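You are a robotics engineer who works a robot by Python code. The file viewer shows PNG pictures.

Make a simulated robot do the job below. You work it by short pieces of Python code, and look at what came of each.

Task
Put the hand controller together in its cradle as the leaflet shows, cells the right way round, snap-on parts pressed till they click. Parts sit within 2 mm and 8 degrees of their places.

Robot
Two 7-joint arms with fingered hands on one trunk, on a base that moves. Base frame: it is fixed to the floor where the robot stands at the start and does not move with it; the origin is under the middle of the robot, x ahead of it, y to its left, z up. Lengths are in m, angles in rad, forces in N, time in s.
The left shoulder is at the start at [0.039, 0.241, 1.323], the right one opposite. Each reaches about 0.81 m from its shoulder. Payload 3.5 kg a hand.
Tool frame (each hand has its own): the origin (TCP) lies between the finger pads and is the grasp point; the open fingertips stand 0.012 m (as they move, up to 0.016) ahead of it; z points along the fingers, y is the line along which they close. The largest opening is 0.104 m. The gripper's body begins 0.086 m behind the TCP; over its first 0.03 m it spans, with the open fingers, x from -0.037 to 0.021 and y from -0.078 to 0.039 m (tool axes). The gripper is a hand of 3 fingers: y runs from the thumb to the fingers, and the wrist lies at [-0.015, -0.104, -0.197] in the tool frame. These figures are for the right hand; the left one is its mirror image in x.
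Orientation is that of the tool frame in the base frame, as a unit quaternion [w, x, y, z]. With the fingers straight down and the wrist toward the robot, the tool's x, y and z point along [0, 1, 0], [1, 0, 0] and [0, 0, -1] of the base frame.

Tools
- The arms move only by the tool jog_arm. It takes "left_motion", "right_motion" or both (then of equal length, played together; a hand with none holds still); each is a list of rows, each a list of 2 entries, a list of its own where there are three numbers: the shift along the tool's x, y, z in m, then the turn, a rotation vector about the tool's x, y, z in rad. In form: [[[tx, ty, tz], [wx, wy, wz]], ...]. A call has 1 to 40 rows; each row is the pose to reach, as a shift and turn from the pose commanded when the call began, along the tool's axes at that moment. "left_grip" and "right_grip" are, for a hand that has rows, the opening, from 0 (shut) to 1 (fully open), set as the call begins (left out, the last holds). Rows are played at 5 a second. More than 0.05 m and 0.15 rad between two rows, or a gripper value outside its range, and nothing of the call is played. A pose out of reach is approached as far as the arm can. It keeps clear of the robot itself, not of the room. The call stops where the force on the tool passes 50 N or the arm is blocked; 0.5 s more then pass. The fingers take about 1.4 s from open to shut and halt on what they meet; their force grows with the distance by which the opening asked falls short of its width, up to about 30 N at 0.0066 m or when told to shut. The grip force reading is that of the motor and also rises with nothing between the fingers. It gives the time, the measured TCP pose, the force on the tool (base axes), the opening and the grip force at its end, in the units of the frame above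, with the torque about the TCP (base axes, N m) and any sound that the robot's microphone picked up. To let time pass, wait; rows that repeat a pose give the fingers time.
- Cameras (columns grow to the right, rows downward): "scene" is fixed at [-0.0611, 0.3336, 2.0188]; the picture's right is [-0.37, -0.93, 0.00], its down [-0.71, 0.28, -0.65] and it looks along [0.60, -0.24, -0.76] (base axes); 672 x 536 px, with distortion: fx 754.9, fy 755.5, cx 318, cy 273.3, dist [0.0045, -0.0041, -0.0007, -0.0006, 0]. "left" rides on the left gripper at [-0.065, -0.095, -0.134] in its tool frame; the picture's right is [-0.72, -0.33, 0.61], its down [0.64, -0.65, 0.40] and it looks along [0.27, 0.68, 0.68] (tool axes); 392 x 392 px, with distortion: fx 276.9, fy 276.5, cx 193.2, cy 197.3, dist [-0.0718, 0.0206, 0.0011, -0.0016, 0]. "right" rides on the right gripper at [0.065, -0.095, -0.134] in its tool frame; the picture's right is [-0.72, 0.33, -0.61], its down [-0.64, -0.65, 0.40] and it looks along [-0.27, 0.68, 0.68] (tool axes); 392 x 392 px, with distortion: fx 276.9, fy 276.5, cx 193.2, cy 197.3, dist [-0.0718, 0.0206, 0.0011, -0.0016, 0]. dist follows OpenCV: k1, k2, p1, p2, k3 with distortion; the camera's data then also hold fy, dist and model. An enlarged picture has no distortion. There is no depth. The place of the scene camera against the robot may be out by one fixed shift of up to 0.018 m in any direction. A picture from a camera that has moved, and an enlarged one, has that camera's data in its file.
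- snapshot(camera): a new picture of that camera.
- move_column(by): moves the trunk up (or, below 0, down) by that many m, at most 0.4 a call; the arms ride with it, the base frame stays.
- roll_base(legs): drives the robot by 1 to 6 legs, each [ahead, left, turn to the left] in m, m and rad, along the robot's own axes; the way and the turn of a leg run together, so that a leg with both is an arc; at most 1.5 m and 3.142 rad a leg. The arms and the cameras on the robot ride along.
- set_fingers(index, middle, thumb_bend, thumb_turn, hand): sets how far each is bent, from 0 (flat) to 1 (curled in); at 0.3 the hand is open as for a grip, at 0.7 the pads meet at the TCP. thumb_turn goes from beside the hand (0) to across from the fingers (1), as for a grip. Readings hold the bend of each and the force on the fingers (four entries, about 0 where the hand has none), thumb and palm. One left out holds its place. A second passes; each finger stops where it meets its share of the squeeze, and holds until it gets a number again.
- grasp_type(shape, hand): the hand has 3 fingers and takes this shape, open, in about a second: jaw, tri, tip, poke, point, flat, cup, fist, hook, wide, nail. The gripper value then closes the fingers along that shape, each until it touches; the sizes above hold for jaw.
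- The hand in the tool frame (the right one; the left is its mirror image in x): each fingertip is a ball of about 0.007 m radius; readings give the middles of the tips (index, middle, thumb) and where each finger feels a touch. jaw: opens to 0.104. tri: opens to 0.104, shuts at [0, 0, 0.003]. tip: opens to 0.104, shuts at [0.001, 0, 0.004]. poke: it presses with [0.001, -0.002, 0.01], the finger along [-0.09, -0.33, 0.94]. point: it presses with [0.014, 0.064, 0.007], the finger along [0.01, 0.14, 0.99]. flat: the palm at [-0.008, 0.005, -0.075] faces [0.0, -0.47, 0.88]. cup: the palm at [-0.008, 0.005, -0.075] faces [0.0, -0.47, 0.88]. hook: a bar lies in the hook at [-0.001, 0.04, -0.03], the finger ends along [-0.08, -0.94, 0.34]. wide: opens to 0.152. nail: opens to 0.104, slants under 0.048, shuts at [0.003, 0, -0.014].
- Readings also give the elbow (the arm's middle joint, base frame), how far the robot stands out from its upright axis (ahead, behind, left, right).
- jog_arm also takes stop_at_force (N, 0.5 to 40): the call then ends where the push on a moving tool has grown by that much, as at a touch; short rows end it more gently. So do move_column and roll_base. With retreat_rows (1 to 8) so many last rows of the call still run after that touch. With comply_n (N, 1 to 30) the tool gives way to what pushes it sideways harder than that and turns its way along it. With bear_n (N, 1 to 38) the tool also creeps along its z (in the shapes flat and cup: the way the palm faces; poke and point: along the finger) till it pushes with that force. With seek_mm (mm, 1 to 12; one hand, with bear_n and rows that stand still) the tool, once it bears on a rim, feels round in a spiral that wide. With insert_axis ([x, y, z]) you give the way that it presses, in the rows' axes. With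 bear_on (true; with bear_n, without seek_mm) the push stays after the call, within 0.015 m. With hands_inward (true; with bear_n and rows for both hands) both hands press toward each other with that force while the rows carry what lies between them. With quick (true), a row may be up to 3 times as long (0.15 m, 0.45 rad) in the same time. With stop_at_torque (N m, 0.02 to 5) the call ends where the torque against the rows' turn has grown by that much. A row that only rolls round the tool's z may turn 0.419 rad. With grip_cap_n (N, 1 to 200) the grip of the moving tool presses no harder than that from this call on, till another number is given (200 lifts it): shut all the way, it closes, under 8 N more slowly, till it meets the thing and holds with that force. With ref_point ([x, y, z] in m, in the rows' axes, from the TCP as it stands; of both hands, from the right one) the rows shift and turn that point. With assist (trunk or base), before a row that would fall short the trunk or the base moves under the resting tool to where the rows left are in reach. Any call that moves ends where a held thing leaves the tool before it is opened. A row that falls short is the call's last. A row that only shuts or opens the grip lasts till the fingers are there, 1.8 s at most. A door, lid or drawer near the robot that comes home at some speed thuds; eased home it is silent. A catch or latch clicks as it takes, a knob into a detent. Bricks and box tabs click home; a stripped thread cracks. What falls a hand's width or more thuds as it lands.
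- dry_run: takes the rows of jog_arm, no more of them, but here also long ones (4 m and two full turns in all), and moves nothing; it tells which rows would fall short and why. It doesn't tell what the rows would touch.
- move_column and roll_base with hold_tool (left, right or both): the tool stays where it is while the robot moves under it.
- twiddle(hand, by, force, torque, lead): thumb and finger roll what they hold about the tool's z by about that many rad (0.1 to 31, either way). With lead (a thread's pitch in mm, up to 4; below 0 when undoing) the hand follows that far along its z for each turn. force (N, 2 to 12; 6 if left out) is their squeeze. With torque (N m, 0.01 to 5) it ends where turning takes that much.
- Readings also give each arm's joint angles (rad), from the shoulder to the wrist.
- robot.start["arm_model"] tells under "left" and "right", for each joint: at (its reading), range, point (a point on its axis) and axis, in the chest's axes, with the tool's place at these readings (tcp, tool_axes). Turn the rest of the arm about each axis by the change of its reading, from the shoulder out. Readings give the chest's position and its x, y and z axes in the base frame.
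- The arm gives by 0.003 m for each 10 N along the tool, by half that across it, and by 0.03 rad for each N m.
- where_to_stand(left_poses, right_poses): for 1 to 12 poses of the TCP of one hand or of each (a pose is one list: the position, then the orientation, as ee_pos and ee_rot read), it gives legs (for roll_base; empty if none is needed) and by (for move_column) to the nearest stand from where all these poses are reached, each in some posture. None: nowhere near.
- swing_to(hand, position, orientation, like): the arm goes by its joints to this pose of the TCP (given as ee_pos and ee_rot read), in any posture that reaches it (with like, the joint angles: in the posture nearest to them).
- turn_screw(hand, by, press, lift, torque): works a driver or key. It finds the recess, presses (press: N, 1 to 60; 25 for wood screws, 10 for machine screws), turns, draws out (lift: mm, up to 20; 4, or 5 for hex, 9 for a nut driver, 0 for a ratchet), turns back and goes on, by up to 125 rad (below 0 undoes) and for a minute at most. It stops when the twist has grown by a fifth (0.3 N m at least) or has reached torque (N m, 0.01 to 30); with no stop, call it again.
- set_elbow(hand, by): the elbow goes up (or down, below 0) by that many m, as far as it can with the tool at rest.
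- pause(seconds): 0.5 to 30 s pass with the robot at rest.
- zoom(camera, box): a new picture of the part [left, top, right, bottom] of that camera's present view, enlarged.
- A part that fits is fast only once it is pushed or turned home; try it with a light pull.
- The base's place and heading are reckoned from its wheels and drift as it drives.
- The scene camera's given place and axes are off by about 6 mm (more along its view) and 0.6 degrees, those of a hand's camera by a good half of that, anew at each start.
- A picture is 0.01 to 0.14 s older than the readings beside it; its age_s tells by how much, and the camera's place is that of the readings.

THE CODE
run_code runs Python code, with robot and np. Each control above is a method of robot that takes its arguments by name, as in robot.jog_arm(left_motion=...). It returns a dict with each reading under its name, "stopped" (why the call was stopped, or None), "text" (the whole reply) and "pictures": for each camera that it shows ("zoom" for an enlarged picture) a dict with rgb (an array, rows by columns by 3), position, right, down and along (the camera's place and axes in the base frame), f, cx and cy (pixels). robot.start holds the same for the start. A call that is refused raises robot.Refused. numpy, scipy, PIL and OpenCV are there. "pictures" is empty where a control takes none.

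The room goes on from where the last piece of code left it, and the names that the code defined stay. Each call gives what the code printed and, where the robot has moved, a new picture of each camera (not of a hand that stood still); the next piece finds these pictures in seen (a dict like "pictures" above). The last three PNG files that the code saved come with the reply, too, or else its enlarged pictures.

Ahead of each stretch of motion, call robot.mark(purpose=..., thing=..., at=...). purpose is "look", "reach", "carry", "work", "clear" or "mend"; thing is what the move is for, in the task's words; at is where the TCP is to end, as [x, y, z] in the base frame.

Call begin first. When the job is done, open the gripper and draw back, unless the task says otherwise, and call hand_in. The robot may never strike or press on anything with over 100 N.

Request:
begin()

```text
The code runs in /workdir/runs/start0.
t: 0.0
left_ee_pos: [0.4545, 0.1302, 1.0921]
left_ee_rot: [0.0, 0.707, 0.707, 0.0]
left_wrist_force: [0.0, -0.3, -0.3]
left_wrist_torque: [0.0, 0.03, -0.02]
left_opening: 0.1036
left_grasp_force: 0.1
left_shape: jaw
left_bend: [0.3, 0.3, 0.3, 0.97]
left_finger forces: [0.0, 0.0, 0.0, 0.1, 0.0, 0.0]
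left_fingertips: [[-0.0056, 0.058, 0.0028], [0.0116, 0.0593, 0.004], [-0.0002, -0.0593, 0.002]]
left_joint angles: [0.564, 0.087, -0.412, 2.149, 0.03, -1.991, 0.431]
left_elbow: [0.2111, 0.2544, 1.0756]
right_ee_pos: [0.4646, -0.2538, 1.1018]
right_ee_rot: [0.0, 0.707, 0.707, -0.001]
right_wrist_force: [0.4, 0.3, 0.4]
right_wrist_torque: [0.01, -0.02, -0.02]
right_opening: 0.1037
right_grasp_force: 0.1
right_shape: jaw
right_bend: [0.3, 0.3, 0.3, 0.97]
right_finger forces: [0.0, 0.0, 0.0, 0.1, 0.0, 0.0]
right_fingertips: [[0.0053, 0.0579, 0.0026], [-0.0107, 0.0598, 0.0044], [0.0001, -0.0582, 0.002]]
right_joint angles: [0.534, 0.368, -0.131, 2.162, 0.361, -1.918, 0.326]
right_elbow: [0.194, -0.3466, 1.0849]
trunk travel left (down, up): [-0.419, 0.335]
robot x, y, heading: [-0.0014, -0.0013, -0.001]
stands out: [0.541, 0.24, 0.319, 0.41]
chest position: [0.0198, 0.0001, 1.3244]
chest axes: [[0.9986, 0.0, -0.0524], [0.0, 1.0, 0.0], [0.0524, 0.0, 0.9986]]
at 0 s; pictures: scene, right, left
```

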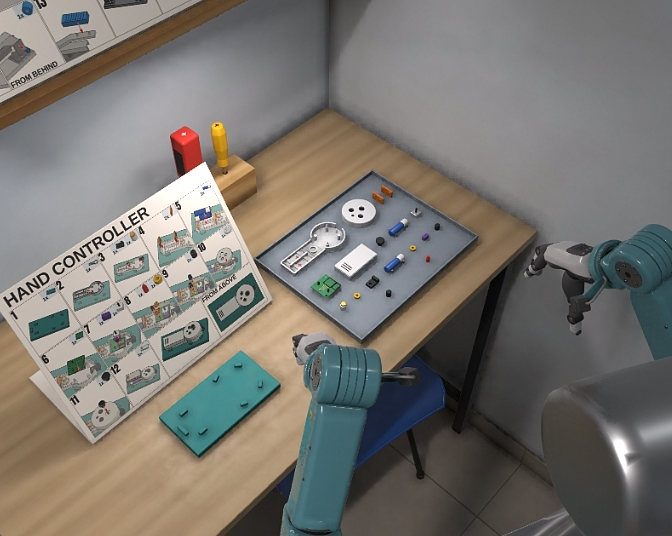

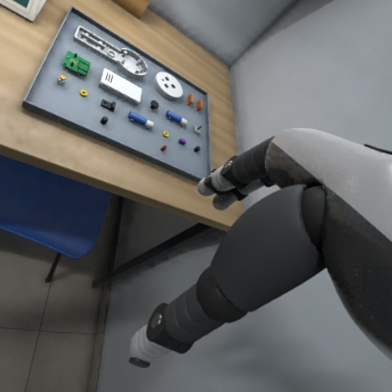

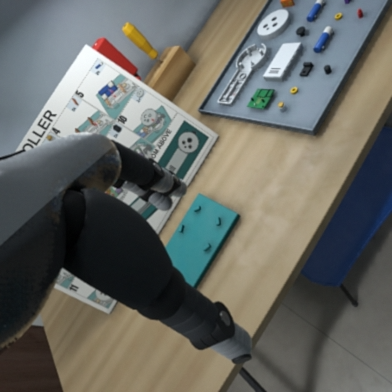

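```python
from PIL import Image
def save(p,name):
    Image.fromarray(p['rgb']).save(name)
r=robot.zoom(camera='scene',box=[0,150,290,450])
print(r['text']); print(r['pictures']['zoom']['rgb'].shape)
save(r['pictures']['zoom'],'a.png')
r=robot.zoom(camera='scene',box=[250,160,490,350]); save(r['pictures']['zoom'],'b.png')
r=robot.zoom(camera='scene',box=[0,0,240,130]); save(r['pictures']['zoom'],'c.png')
print(robot.start.keys())
```

```text
1.79 times; it has an f, cx and cy of its own
(538, 672, 3)
dict_keys(['stopped', 'text', 't', 'left_ee_pos', 'left_ee_rot', 'left_wrist_force', 'left_wrist_torque', 'left_opening', 'left_grasp_force', 'left_shape', 'left_bend', 'left_finger forces', 'left_fingertips', 'left_joint angles', 'left_elbow', 'right_ee_pos', 'right_ee_rot', 'right_wrist_force', 'right_wrist_torque', 'right_opening', 'right_grasp_force', 'right_shape', 'right_bend', 'right_finger forces', 'right_fingertips', 'right_joint angles', 'right_elbow', 'trunk travel left (down, up)', 'robot x, y, heading', 'stands out', 'chest position', 'chest axes', 'pictures', 'arm_model'])
at 0 s; pictures: a.png, b.png, c.png
```

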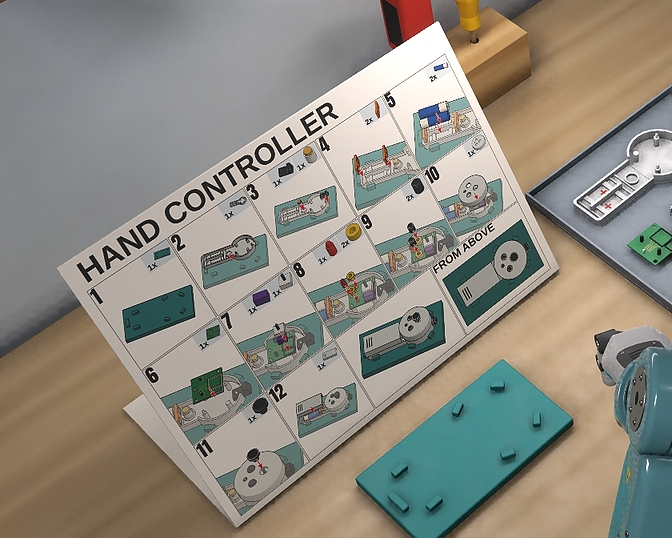

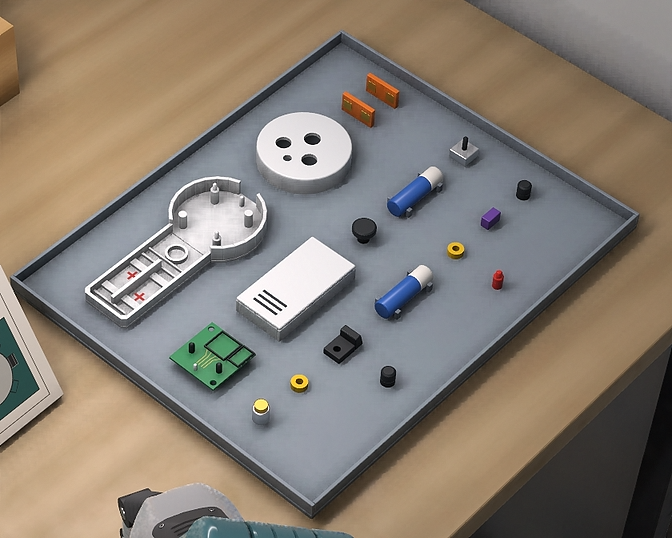

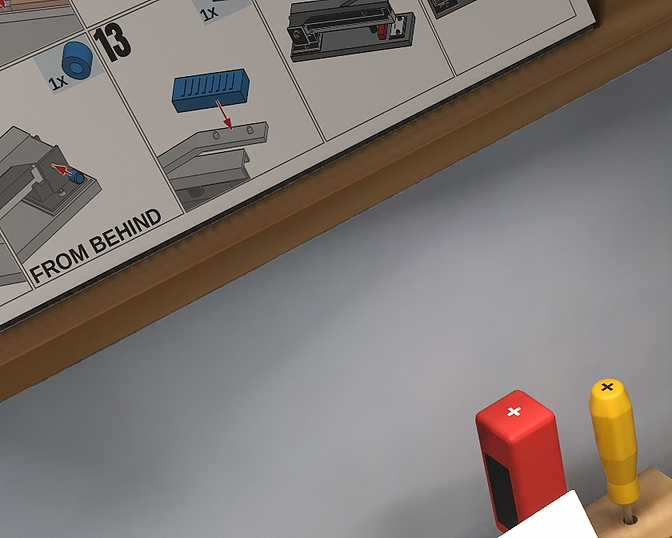

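```python
import cv2
S=robot.start['pictures']['scene']
print({k:v for k,v in S.items() if k!='rgb'})
def zm(cam,box):
    return robot.zoom(camera=cam,box=[float(b) for b in box])['pictures']['zoom']
z=zm('scene',[100,250,212,339])
print({k:v for k,v in z.items() if k!='rgb'}, z['rgb'].shape)
def Rm(p): return np.array([p['right'],p['down'],p['along']],float)
def proj(p,P):
    P=np.asarray(P,float); q=(P-np.array(p['position']))@Rm(p).T
    x=q[...,0]/q[...,2]; y=q[...,1]/q[...,2]
    d=p.get('dist')
    if d is not None:
        k1,k2,p1,p2,k3=d; r2=x*x+y*y; s=1+k1*r2+k2*r2*r2+k3*r2**3
        x,y=x*s+2*p1*x*y+p2*(r2+2*x*x), y*s+p1*(r2+2*y*y)+2*p2*x*y
    return np.stack([p['f']*x+p['cx'],p.get('fy',p['f'])*y+p['cy']],-1)
def ray(p,uv):
    u,v=uv
    x=(u-p['cx'])/p['f']; y=(v-p['cy'])/p.get('fy',p['f'])
    d=p.get('dist')
    if d is not None:
        K=np.array([[p['f'],0,p['cx']],[0,p.get('fy',p['f']),p['cy']],[0,0,1]])
        x,y=cv2.undistortPoints(np.array([[[u,v]]],float),K,np.array(d,float))[0,0]
    w=np.array([x,y,1.])@Rm(p)
    return np.array(p['position'],float),w/np.linalg.norm(w)
def onz(p,uv,z):
    o,w=ray(p,uv); return o+w*(z-o[2])/w[2]
def tri(obs):
    A=np.zeros((3,3));b=np.zeros(3)
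    for p,uv in obs:
        o,w=ray(p,uv);M=np.eye(3)-np.outer(w,w);A+=M;b+=M@o
    X=np.linalg.solve(A,b)
    return X,[np.round(proj(p,X)-np.array(uv),1) for p,uv in obs]
save(z,'a.png')
```

```text
{'position': array([-0.0611,  0.3336,  2.0188]), 'right': array([-0.3724, -0.9281,  0.    ]), 'down': array([-0.7092,  0.2846, -0.645 ]), 'along': array([ 0.5986, -0.2402, -0.7642]), 'f': 754.9, 'cx': 318.0, 'cy': 273.3, 'fy': 755.5, 'dist': array([ 0.0045, -0.0041, -0.0007, -0.0006,  0.    ]), 'model': 'radial', 'age_s': 0.039}
{'position': array([-0.0611,  0.3336,  2.0188]), 'right': array([-0.3724, -0.9281,  0.    ]), 'down': array([-0.7092,  0.2846, -0.645 ]), 'along': array([ 0.5986, -0.2402, -0.7642]), 'f': 4536.1, 'cx': 1308.6, 'cy': 141.4, 'age_s': 0.039} (538, 672, 3)
at 0 s; pictures: a.png
```

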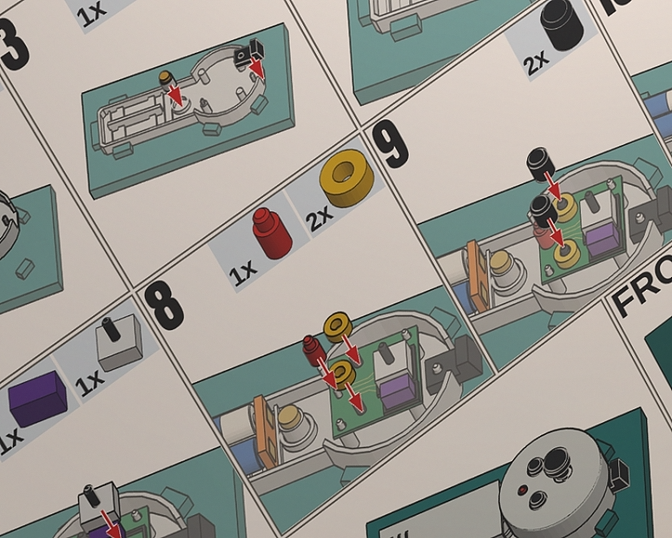

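```python
z0=zm('scene',[0,150,290,450])
def norm(p,uv): return ((uv[0]-p['cx'])/p['f'],(uv[1]-p['cy'])/p['f'])
cs=np.array([norm(z0,c) for c in [(57,267),(436,20),(559,271),(237,527)]],np.float32)
W,H=2400,1750
Hm=cv2.getPerspectiveTransform(np.array([(0,0),(W,0),(W,H),(0,H)],np.float32),cs)
gx,gy=np.meshgrid(np.arange(W),np.arange(H))
q=np.stack([gx,gy,np.ones_like(gx)],-1)@Hm.T
nx,ny=q[...,0]/q[...,2],q[...,1]/q[...,2]
out=np.zeros((H,W,3),np.float32);wt=np.zeros((H,W),np.float32)
for x0 in [0,85,170]:
  for y0 in [155,225,295,360]:
    z=zm('scene',[x0,y0,x0+112,y0+89])
    u=(nx*z['f']+z['cx']).astype(np.float32);v=(ny*z['f']+z['cy']).astype(np.float32)
    w=np.clip(np.minimum(np.minimum(u,671-u),np.minimum(v,537-v)),0,None)
    out+=cv2.remap(z['rgb'],u,v,cv2.INTER_CUBIC)*w[...,None];wt+=w
leaf=(out/np.maximum(wt,1e-6)[...,None]).clip(0,255).astype(np.uint8)
Image.fromarray(leaf).save('leaf.png')
Image.fromarray(leaf[150:720,0:1450]).save('a.png')
Image.fromarray(leaf[150:720,950:]).save('b.png')
Image.fromarray(leaf).resize((1200,875)).save('c.png')
```

```text
at 0 s; pictures: a.png, b.png, c.png
```

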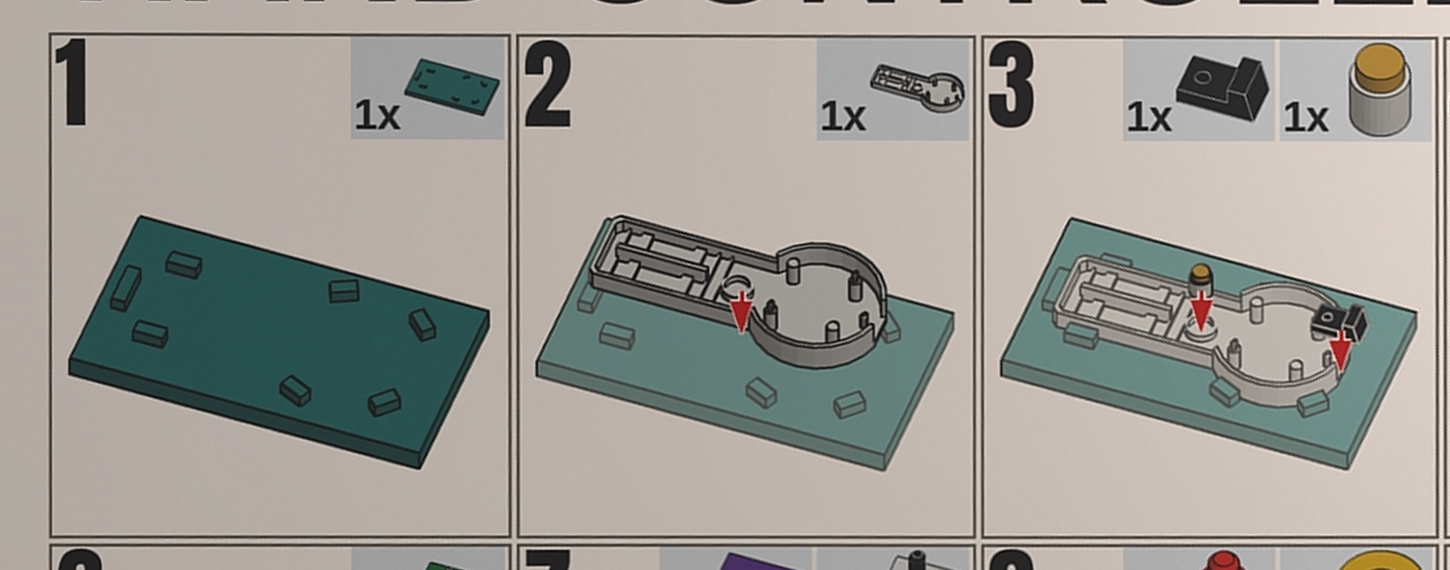

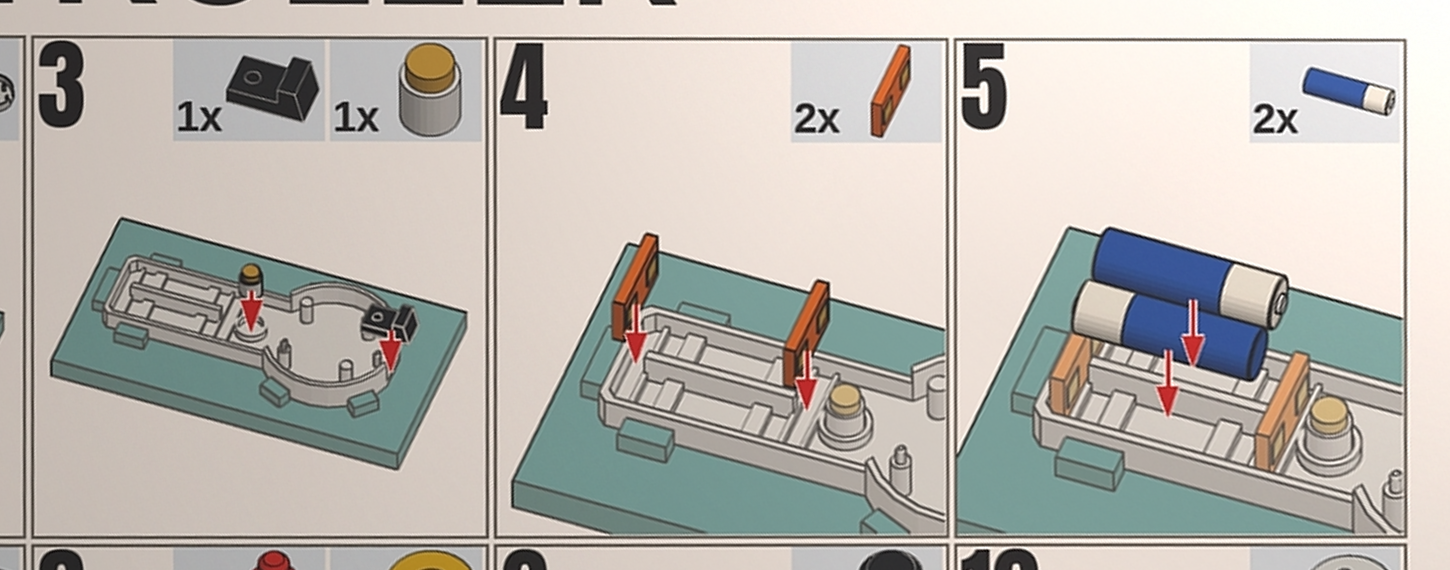

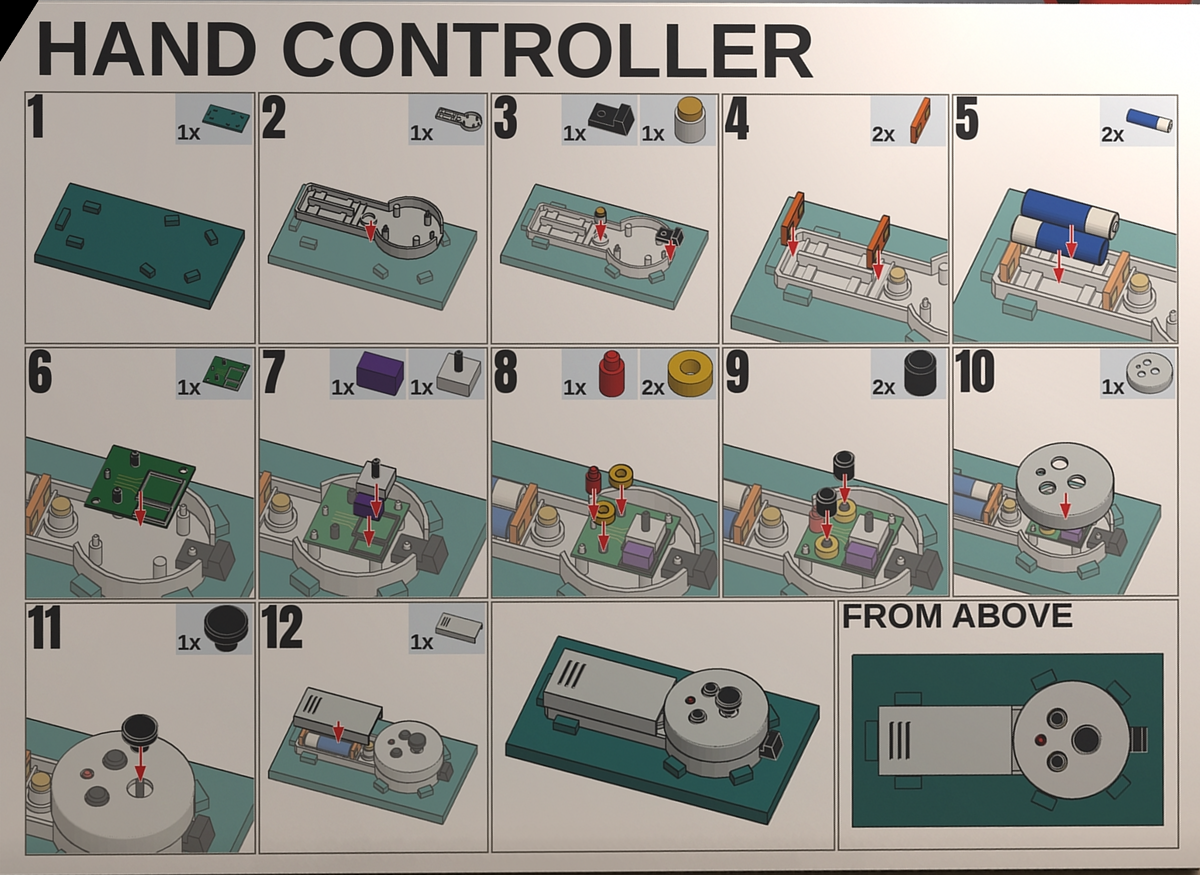

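```python
Image.fromarray(leaf[680:1210,30:990]).resize((1536,848),Image.LANCZOS).save('a.png')
Image.fromarray(leaf[680:1210,970:2380]).resize((1692,636),Image.LANCZOS).save('b.png')
Image.fromarray(leaf[1190:1720,30:2380]).resize((1880,424),Image.LANCZOS).save('c.png')
```

```text
at 0 s; pictures: a.png, b.png, c.png
```

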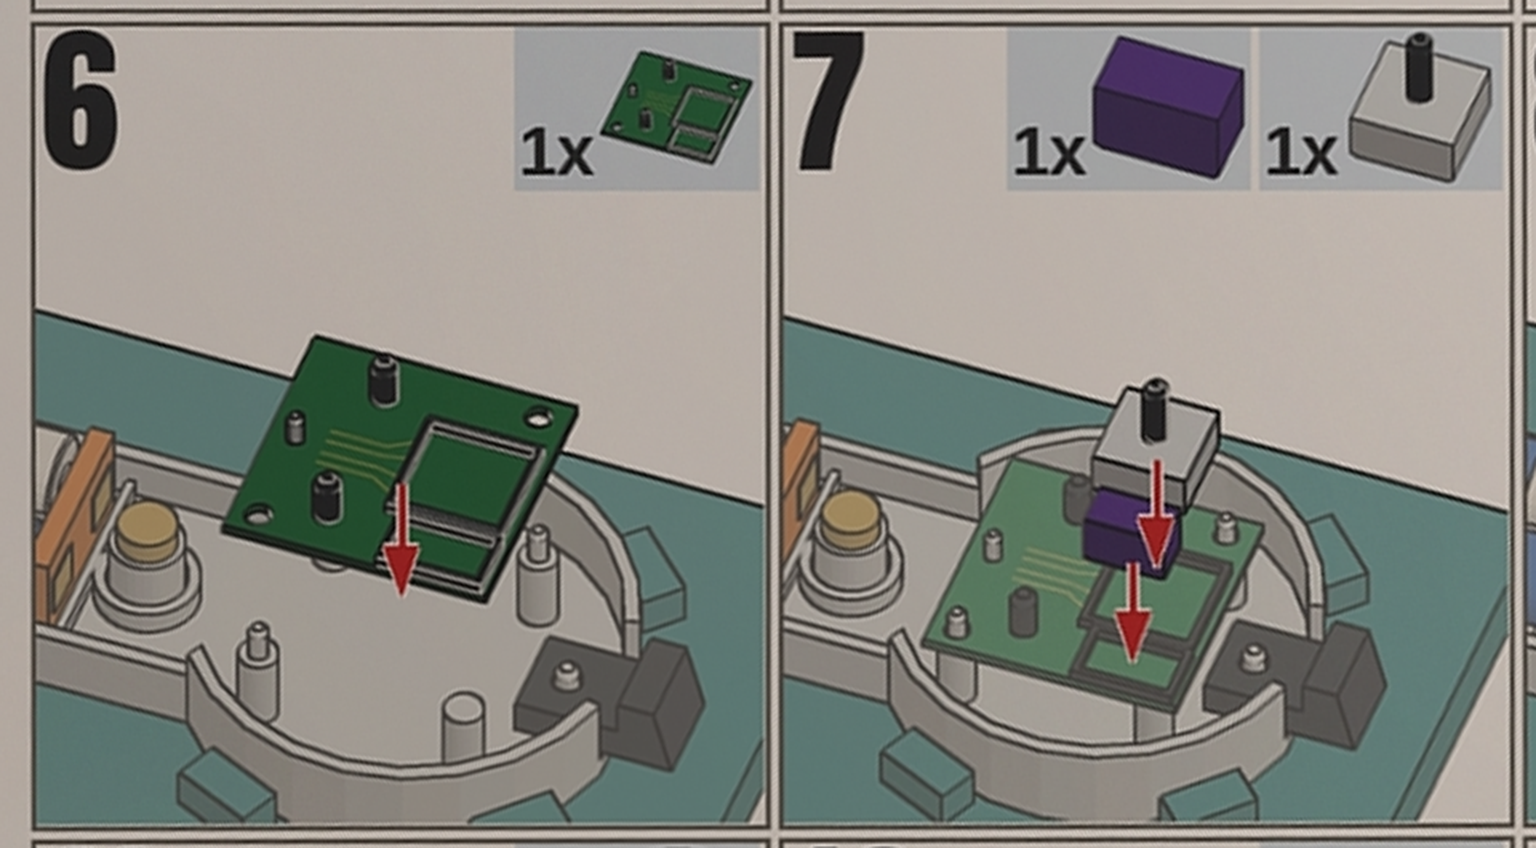

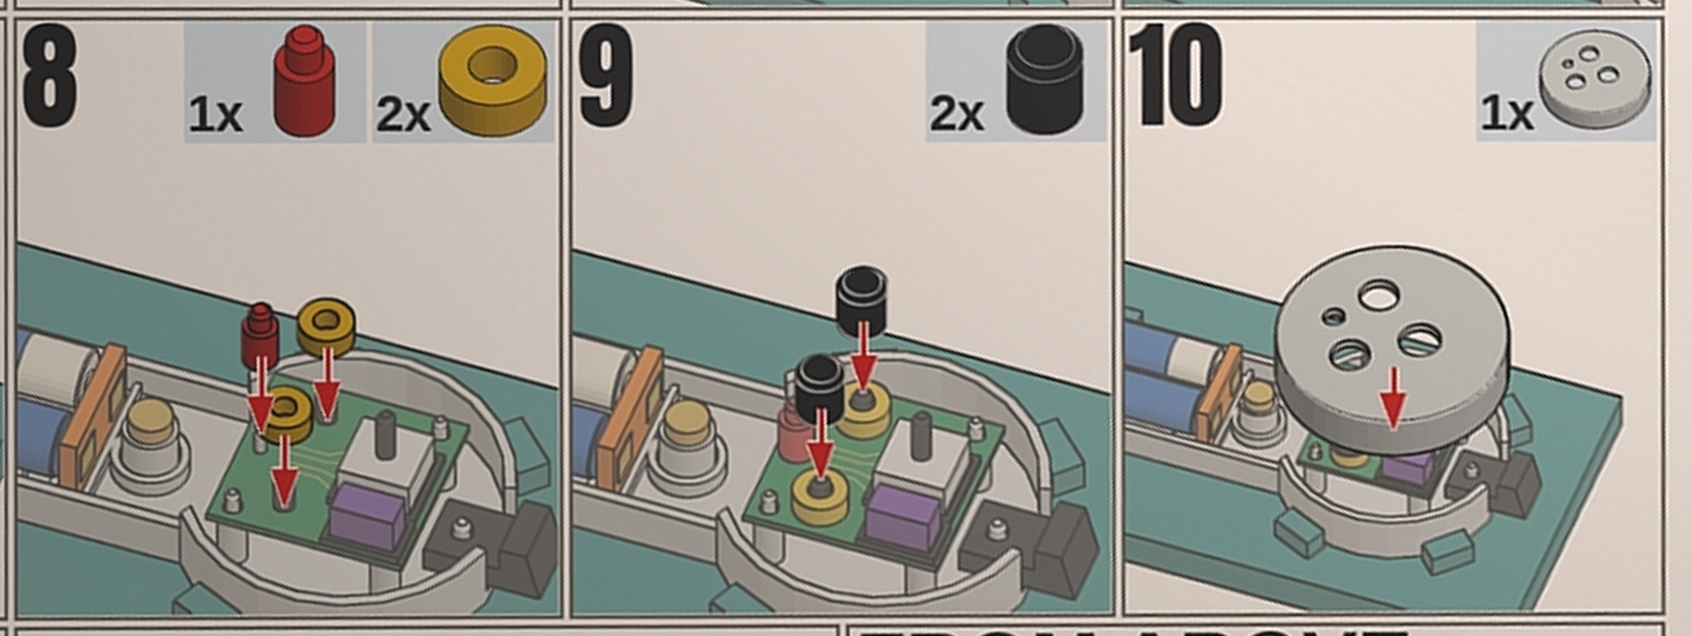

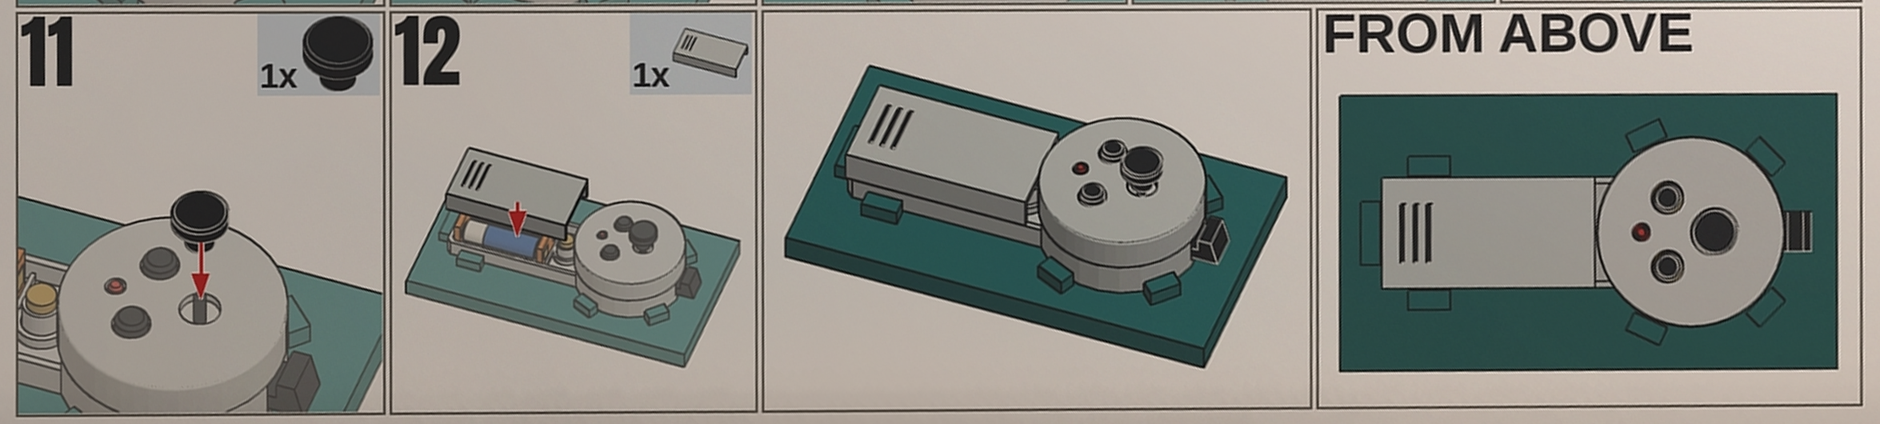

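```python
zA=zm('scene',[270,205,382,294]);zB=zm('scene',[340,175,452,264]);zC=zm('scene',[300,235,412,324])
for z,n in [(zA,'a'),(zB,'b'),(zC,'c')]:
    Image.fromarray(z['rgb']).resize((1344,1076),Image.LANCZOS).save(n+'.png')
```

```text
at 0 s; pictures: a.png, b.png, c.png
```

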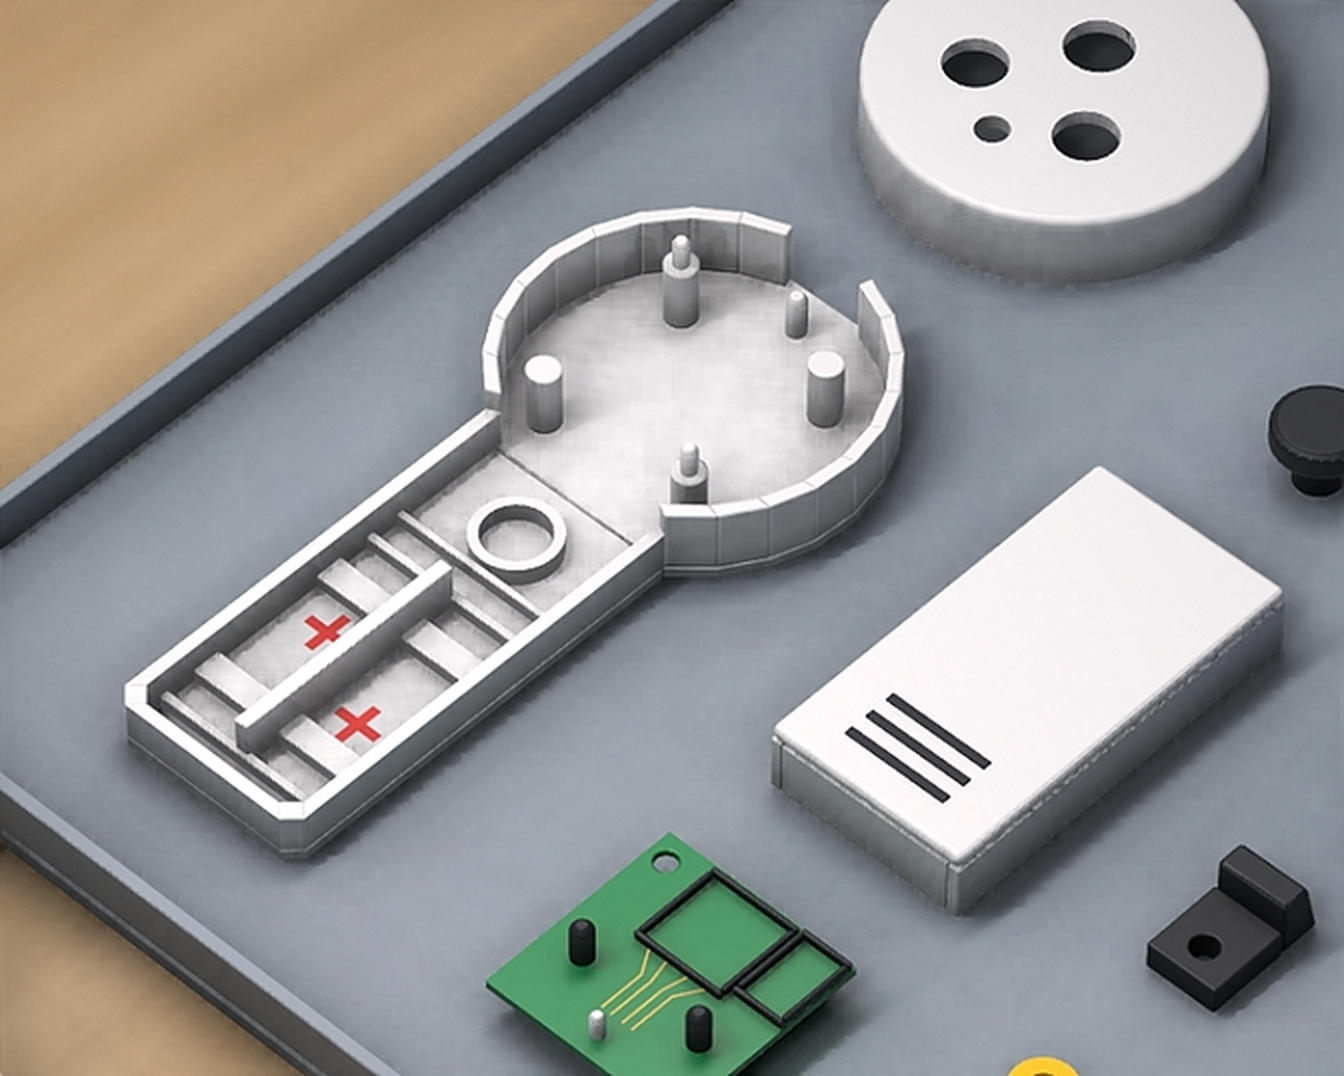

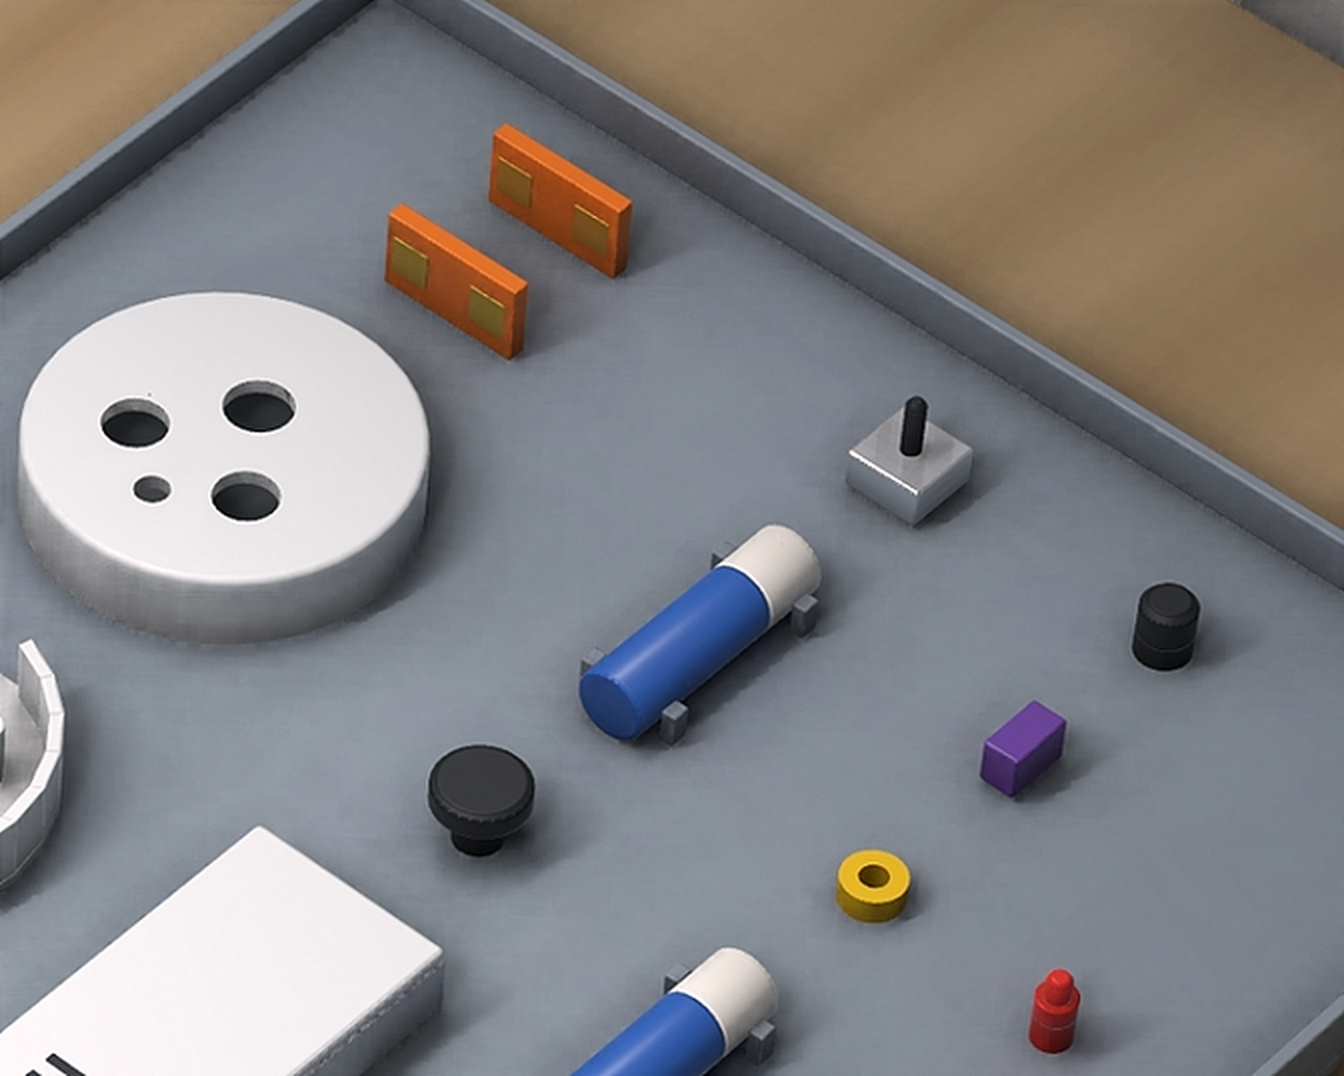

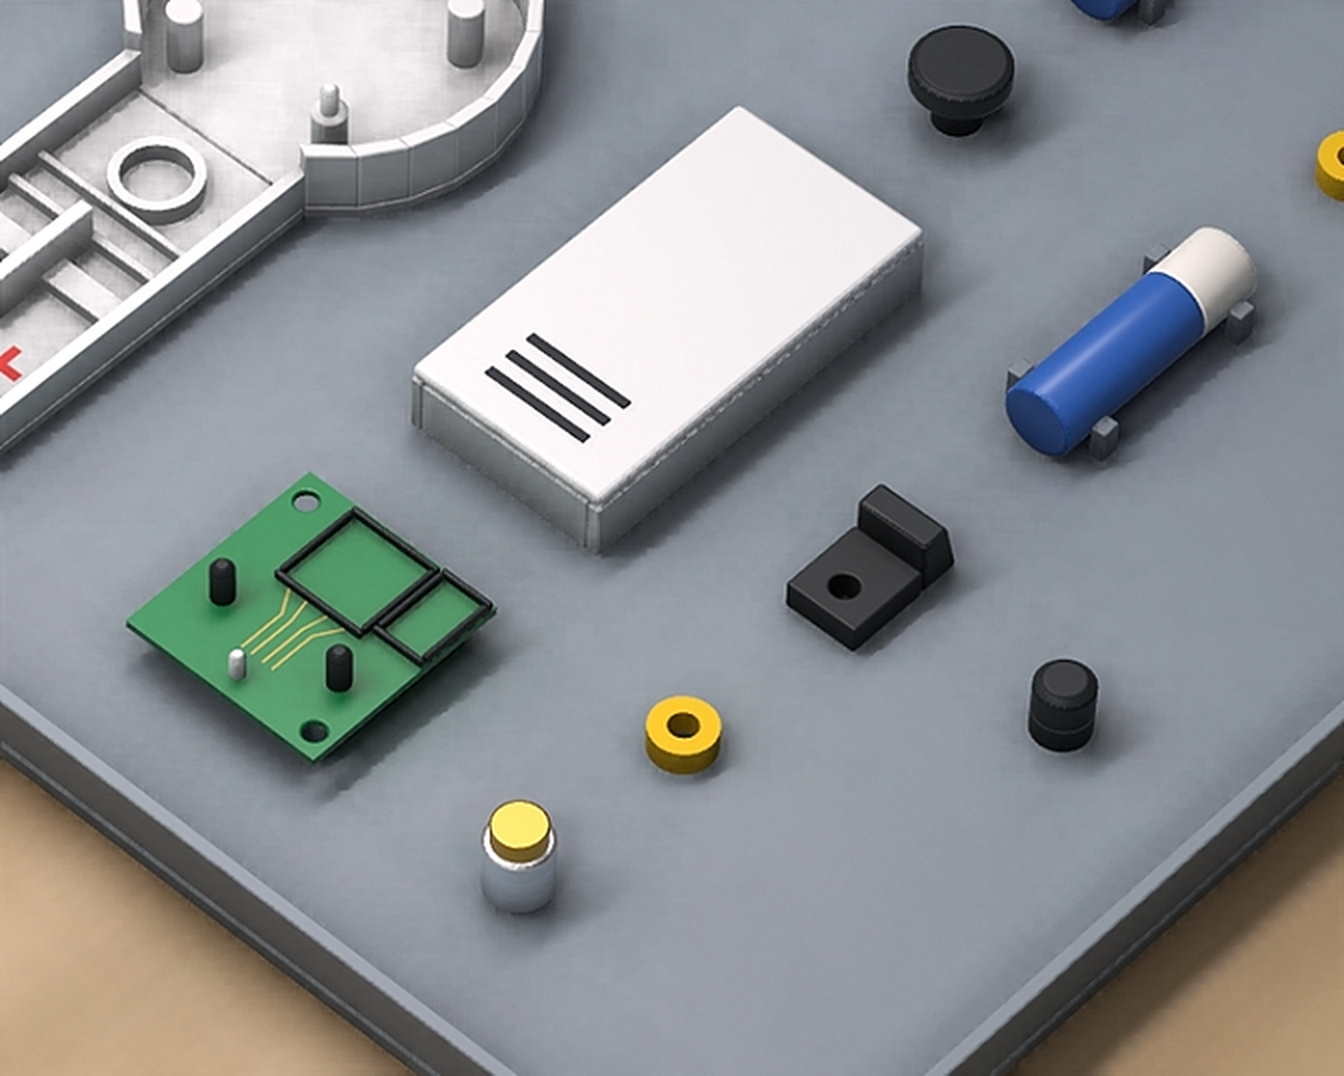

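```python
import time
zD=zm('scene',[150,345,290,460])
zR=zm('right',[15,0,225,190])
zL=zm('left',[150,0,392,300])
for z,n in [(zD,'a'),(zR,'b'),(zL,'c')]:
    print(z['rgb'].shape,{k:v for k,v in z.items() if k!='rgb'})
    Image.fromarray(z['rgb']).resize((z['rgb'].shape[1]*2,z['rgb'].shape[0]*2),Image.LANCZOS).save(n+'.png')
print(robot.start['arm_model'])
```

```text
(538, 672, 3) {'position': array([-0.0611,  0.3336,  2.0188]), 'right': array([-0.3724, -0.9281,  0.    ]), 'down': array([-0.7092,  0.2846, -0.645 ]), 'along': array([ 0.5986, -0.2402, -0.7642]), 'f': 3529.6, 'cx': 793.7, 'cy': -334.9, 'age_s': 0.039}
(392, 392, 3) {'position': array([ 0.3696, -0.1885,  1.2339]), 'right': array([ 0.3273, -0.7193,  0.6128]), 'down': array([-0.6513, -0.6416, -0.4051]), 'along': array([ 0.6845, -0.2665, -0.6785]), 'f': 492.0, 'cx': 332.8, 'cy': 377.5, 'age_s': 0.051}
(392, 392, 3) {'position': array([0.3601, 0.0645, 1.2251]), 'right': array([-0.3266, -0.7186, -0.614 ]), 'down': array([-0.6529,  0.6412, -0.4031]), 'along': array([ 0.6834,  0.2693, -0.6786]), 'f': 341.7, 'cx': 129.6, 'cy': 259.7, 'age_s': 0.047}
{'left': {'at': [0.56461, 0.08779, -0.41103, 2.14902, 0.02915, -1.99125, 0.43092], 'range': [[-1.15192, 2.96706], [-0.40143, 2.56563], [-2.56563, 2.56563], [0.03491, 2.51327], [-2.86234, 2.86234], [-2.00713, 2.00713], [-3.00197, 3.00197]], 'point': [[0.02, 0.1735, 0.0], [0.02, 0.2405, 0.0], [0.0682, 0.2485, -0.0761], [0.2035, 0.2555, -0.2406], [0.262, 0.2174, -0.1782], [0.3326, 0.1452, -0.0181], [0.368, 0.1452, -0.0602]], 'axis': [[0.0, -1.0, 0.0], [0.8448, 0.0, 0.535], [-0.533, -0.0877, 0.8416], [-0.2946, -0.9131, -0.2817], [-0.3729, 0.3813, -0.8459], [-0.3201, -0.9086, -0.2684], [-0.6428, 0.0001, 0.7661]], 'slides': [False, False, False, False, False, False, False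], 'tcp': [0.4473, 0.1301, -0.2096], 'tool_axes': [[0.0001, 1.0, -0.0001], [0.9986, -0.0001, 0.0523], [0.0523, -0.0001, -0.9986]]}, 'right': {'at': [0.53459, 0.36879, -0.13038, 2.16246, 0.36041, -1.91881, 0.32638], 'range': [[-1.15192, 2.96706], [-0.40143, 2.56563], [-2.56563, 2.56563], [0.03491, 2.51327], [-2.86234, 2.86234], [-2.00713, 2.00713], [-3.00197, 3.00197]], 'point': [[0.02, -0.1735, 0.0], [0.02, -0.2405, 0.0], [0.063, -0.2731, -0.0726], [0.1885, -0.3458, -0.2287], [0.2552, -0.3255, -0.1661], [0.3428, -0.2684, -0.0083], [0.3781, -0.2684, -0.0505]], 'axis': [[0.0, -1.0, 0.0], [-0.8605, 0.0, -0.5095], [0.4753, -0.3605, -0.8026], [-0.0703, -0.9248, 0.3738], [0.4628, 0.3017, 0.8335], [0.2459, -0.9471, 0.2063], [0.6428, 0.0, -0.7661]], 'slides': [False, False, False, False, False, False, False], 'tcp': [0.4574, -0.2533, -0.1999], 'tool_axes': [[-0.0003, 1.0, -0.0002], [0.9986, 0.0003, 0.0523], [0.0523, -0.0002, -0.9986]]}}
at 0 s; pictures: a.png, b.png, c.png
```

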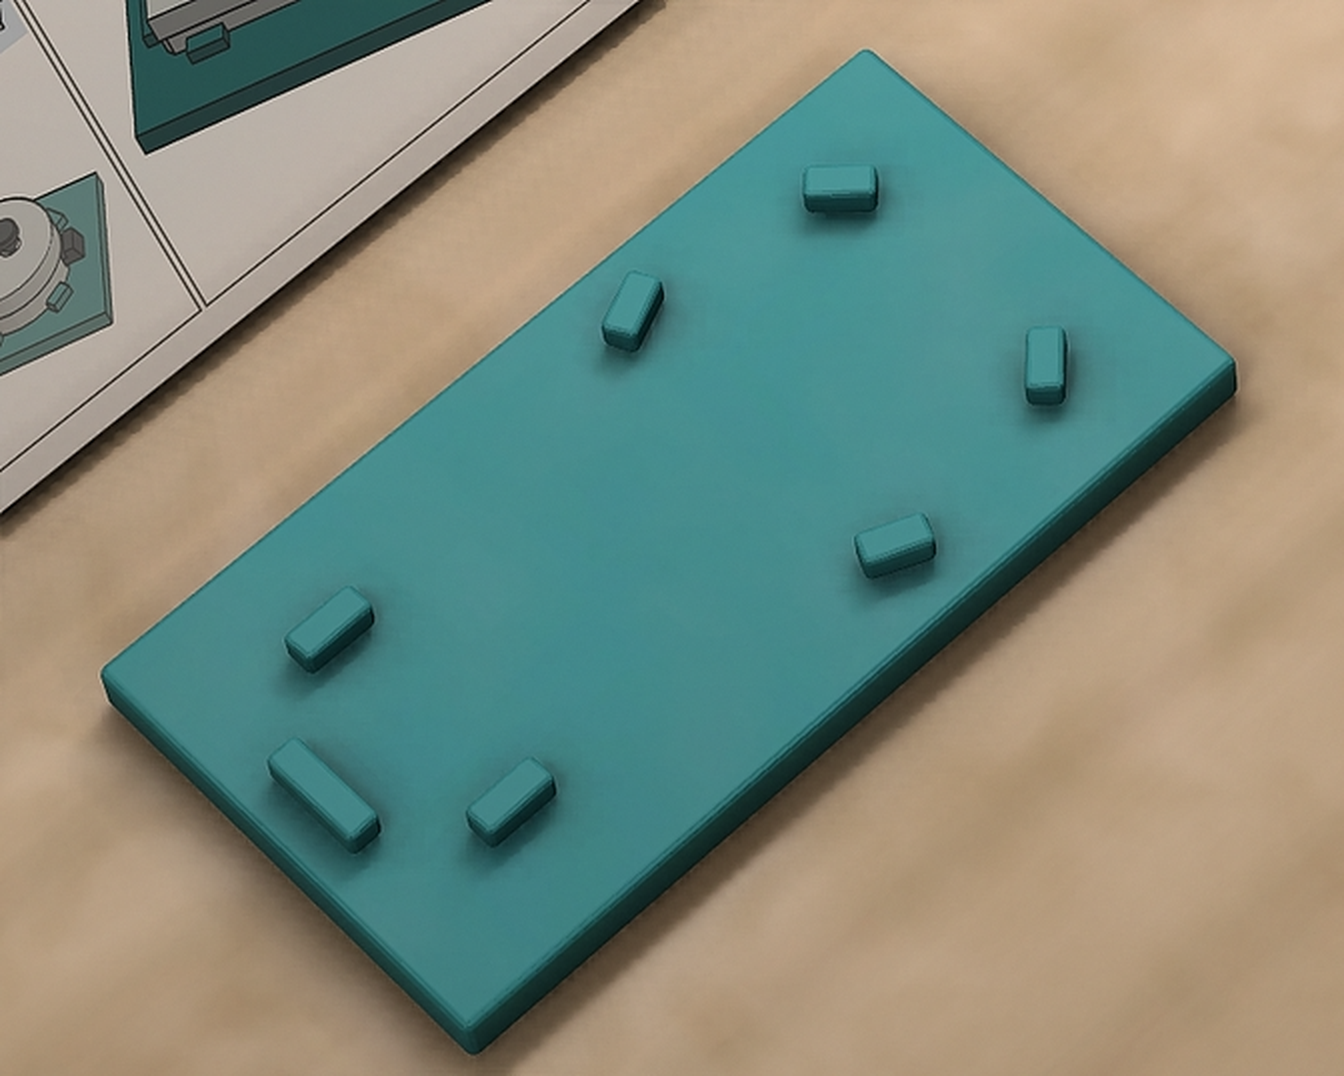

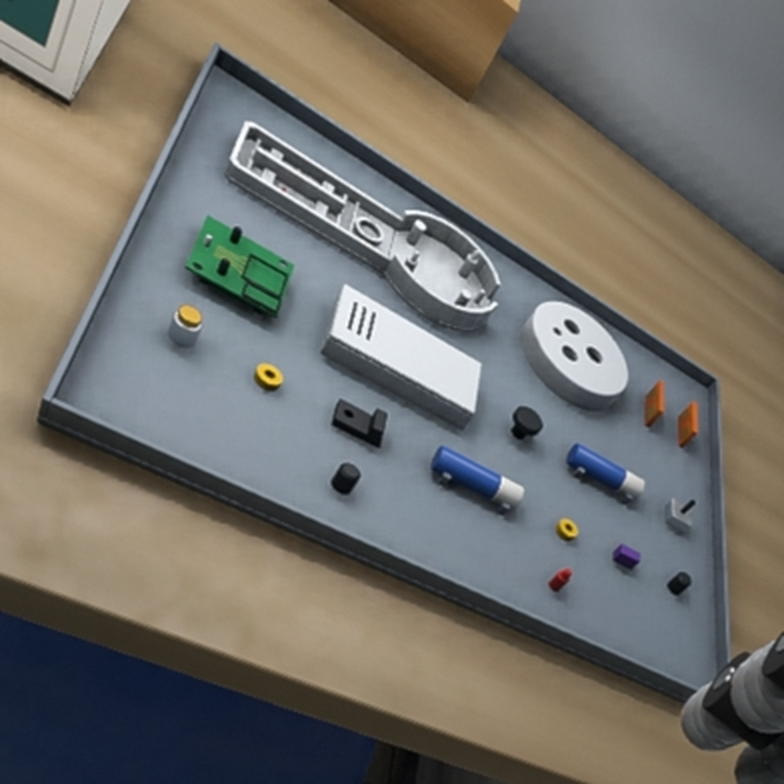

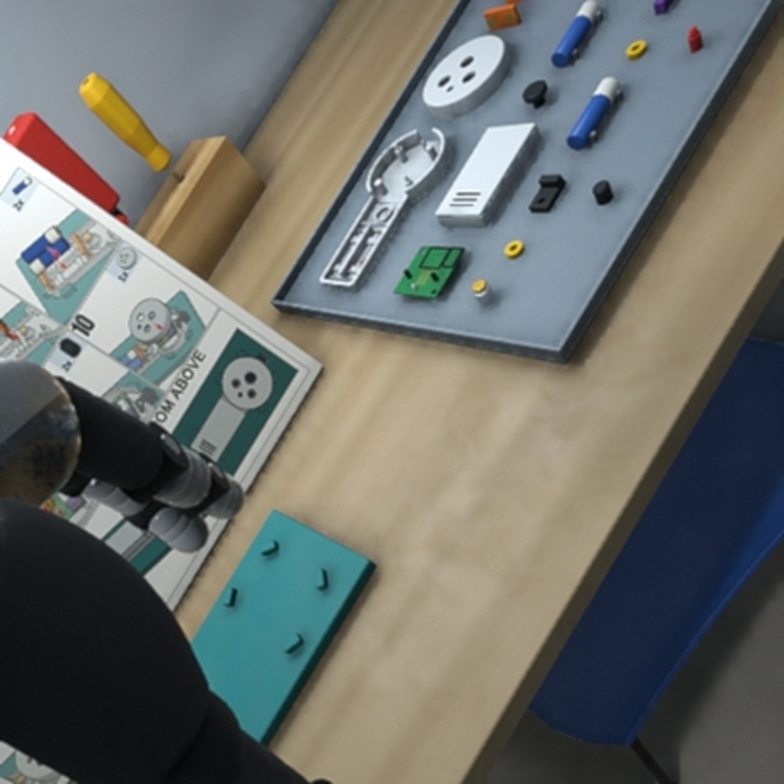

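```python
def h(uv,s=2): return ((uv[0]+.5)/s-.5,(uv[1]+.5)/s-.5)
np.set_printoptions(precision=4,suppress=True)
for name,obs in {
 'motor top':[(zC,(520,825)),(zR,(190,315)),(zL,(479,286))],
 'ring1':[(zC,(683,724)),(zR,(269,374)),(zL,(514,248))],
 'ring2':[(zB,(873,876)),(zR,(568,527)),(zL,(636,48))],
 'cover c':[(zC,(739,108)),(zL,(490,127))],
 'cap':[(zB,(482,779)),(zR,(528,419)),(zL,(535,90))],
 'cradle c1':[(zD,(865,49)),(zL,(276,511))],
 'cradle c2':[(zD,(1237,362)),(zL,(376,564))],
 }.items():
    print(name,tri([(p,h(uv)) for p,uv in obs]), tri([(p,h(uv)) for p,uv in obs[1:]])[0] if len(obs)>2 else '')
```

```text
motor top (array([ 0.7301, -0.0274,  0.8886]), [array([-23.2,  26.3]), array([ 2.8, -2.3]), array([ 4. , -6.5])]) [ 0.7406 -0.0213  0.8745]
ring1 (array([ 0.7468, -0.0628,  0.8778]), [array([-24.2,  26.2]), array([ 3.2, -1.4]), array([ 3.8, -6.5])]) [ 0.7562 -0.0576  0.8649]
ring2 (array([ 0.8249, -0.2192,  0.8699]), [array([-30.4,  22.1]), array([4. , 1.9]), array([ 3.3, -6.5])]) [ 0.829  -0.2148  0.8635]
cover c (array([ 0.8814, -0.1322,  0.8671]), [array([-24.7,   8.5]), array([ 4.3, -5.1])]) 
cap (array([ 0.8598, -0.1621,  0.8807]), [array([-28.4,  25.3]), array([4.1, 1.1]), array([ 2.7, -6.2])]) [ 0.8651 -0.1575  0.8731]
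cradle c1 (array([0.6962, 0.1797, 0.8953]), [array([-2.8, 17.1]), array([-1.1, -4.5])]) 
cradle c2 (array([0.5978, 0.138 , 0.9064]), [array([ 1. , 16.1]), array([-2.2, -4.5])])
at 0 s; pictures: none, as the robot has not moved
```

```python
def ortho(p,z,x0,x1,y0,y1,res,grid=None):
    # picture: up = +x, right = -y
    xs=np.arange(x1,x0,-res);ys=np.arange(y1,y0,-res)
    Y,X=np.meshgrid(ys,xs)
    uv=proj(p,np.stack([X,Y,np.full_like(X,z)],-1)).astype(np.float32)
    im=cv2.remap(p['rgb'],uv[...,0],uv[...,1],cv2.INTER_CUBIC)
    if grid:
        for x in np.arange(np.ceil(x0/grid)*grid,x1,grid):
            r=int(round((x1-x)/res));cv2.line(im,(0,r),(im.shape[1],r),(255,255,0),1);cv2.putText(im,'%.3f'%x,(2,r-2),0,.4,(255,255,0))
        for y in np.arange(np.ceil(y0/grid)*grid,y1,grid):
            c=int(round((y1-y)/res));cv2.line(im,(c,0),(c,im.shape[0]),(255,255,0),1);cv2.putText(im,'%.3f'%y,(c+2,12),0,.4,(255,255,0))
    return im
Image.fromarray(ortho(S,0.865,0.3,1.3,-0.6,0.7,0.001,0.1)).save('a.png')
Image.fromarray(ortho(S,0.0,0.0,1.3,-1.0,0.7,0.0015,0.1)).save('b.png')
print(onz(S,(445,395),0.46),onz(S,(420,478),0.0),onz(S,(457,433),0),onz(S,(537,232),0.865))
q=[0,.7071,.7071,0]
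print(robot.where_to_stand(right_poses=[[0.97,-0.27,0.88]+q,[0.65,0.3,0.9]+q,[0.73,-0.02,0.88]+q,[0.78,-0.25,0.88]+q,[0.65,0.2,0.98]+q]))
```

```text
[ 0.696  -0.2958  0.46  ] [ 0.7043 -0.2867  0.    ] [ 0.7908 -0.4532  0.    ] [ 0.7766 -0.4974  0.865 ]
{'stopped': None, 'text': 'legs: [[0.225, 0.0, 0.0], [0.0, 0.0, 0.524]]\nby: -0.2', 'legs': [[0.225, 0.0, 0.0], [0.0, 0.0, 0.524]], 'by': -0.2, 'pictures': {}}
at 0 s; pictures: scene, a.png, b.png
```

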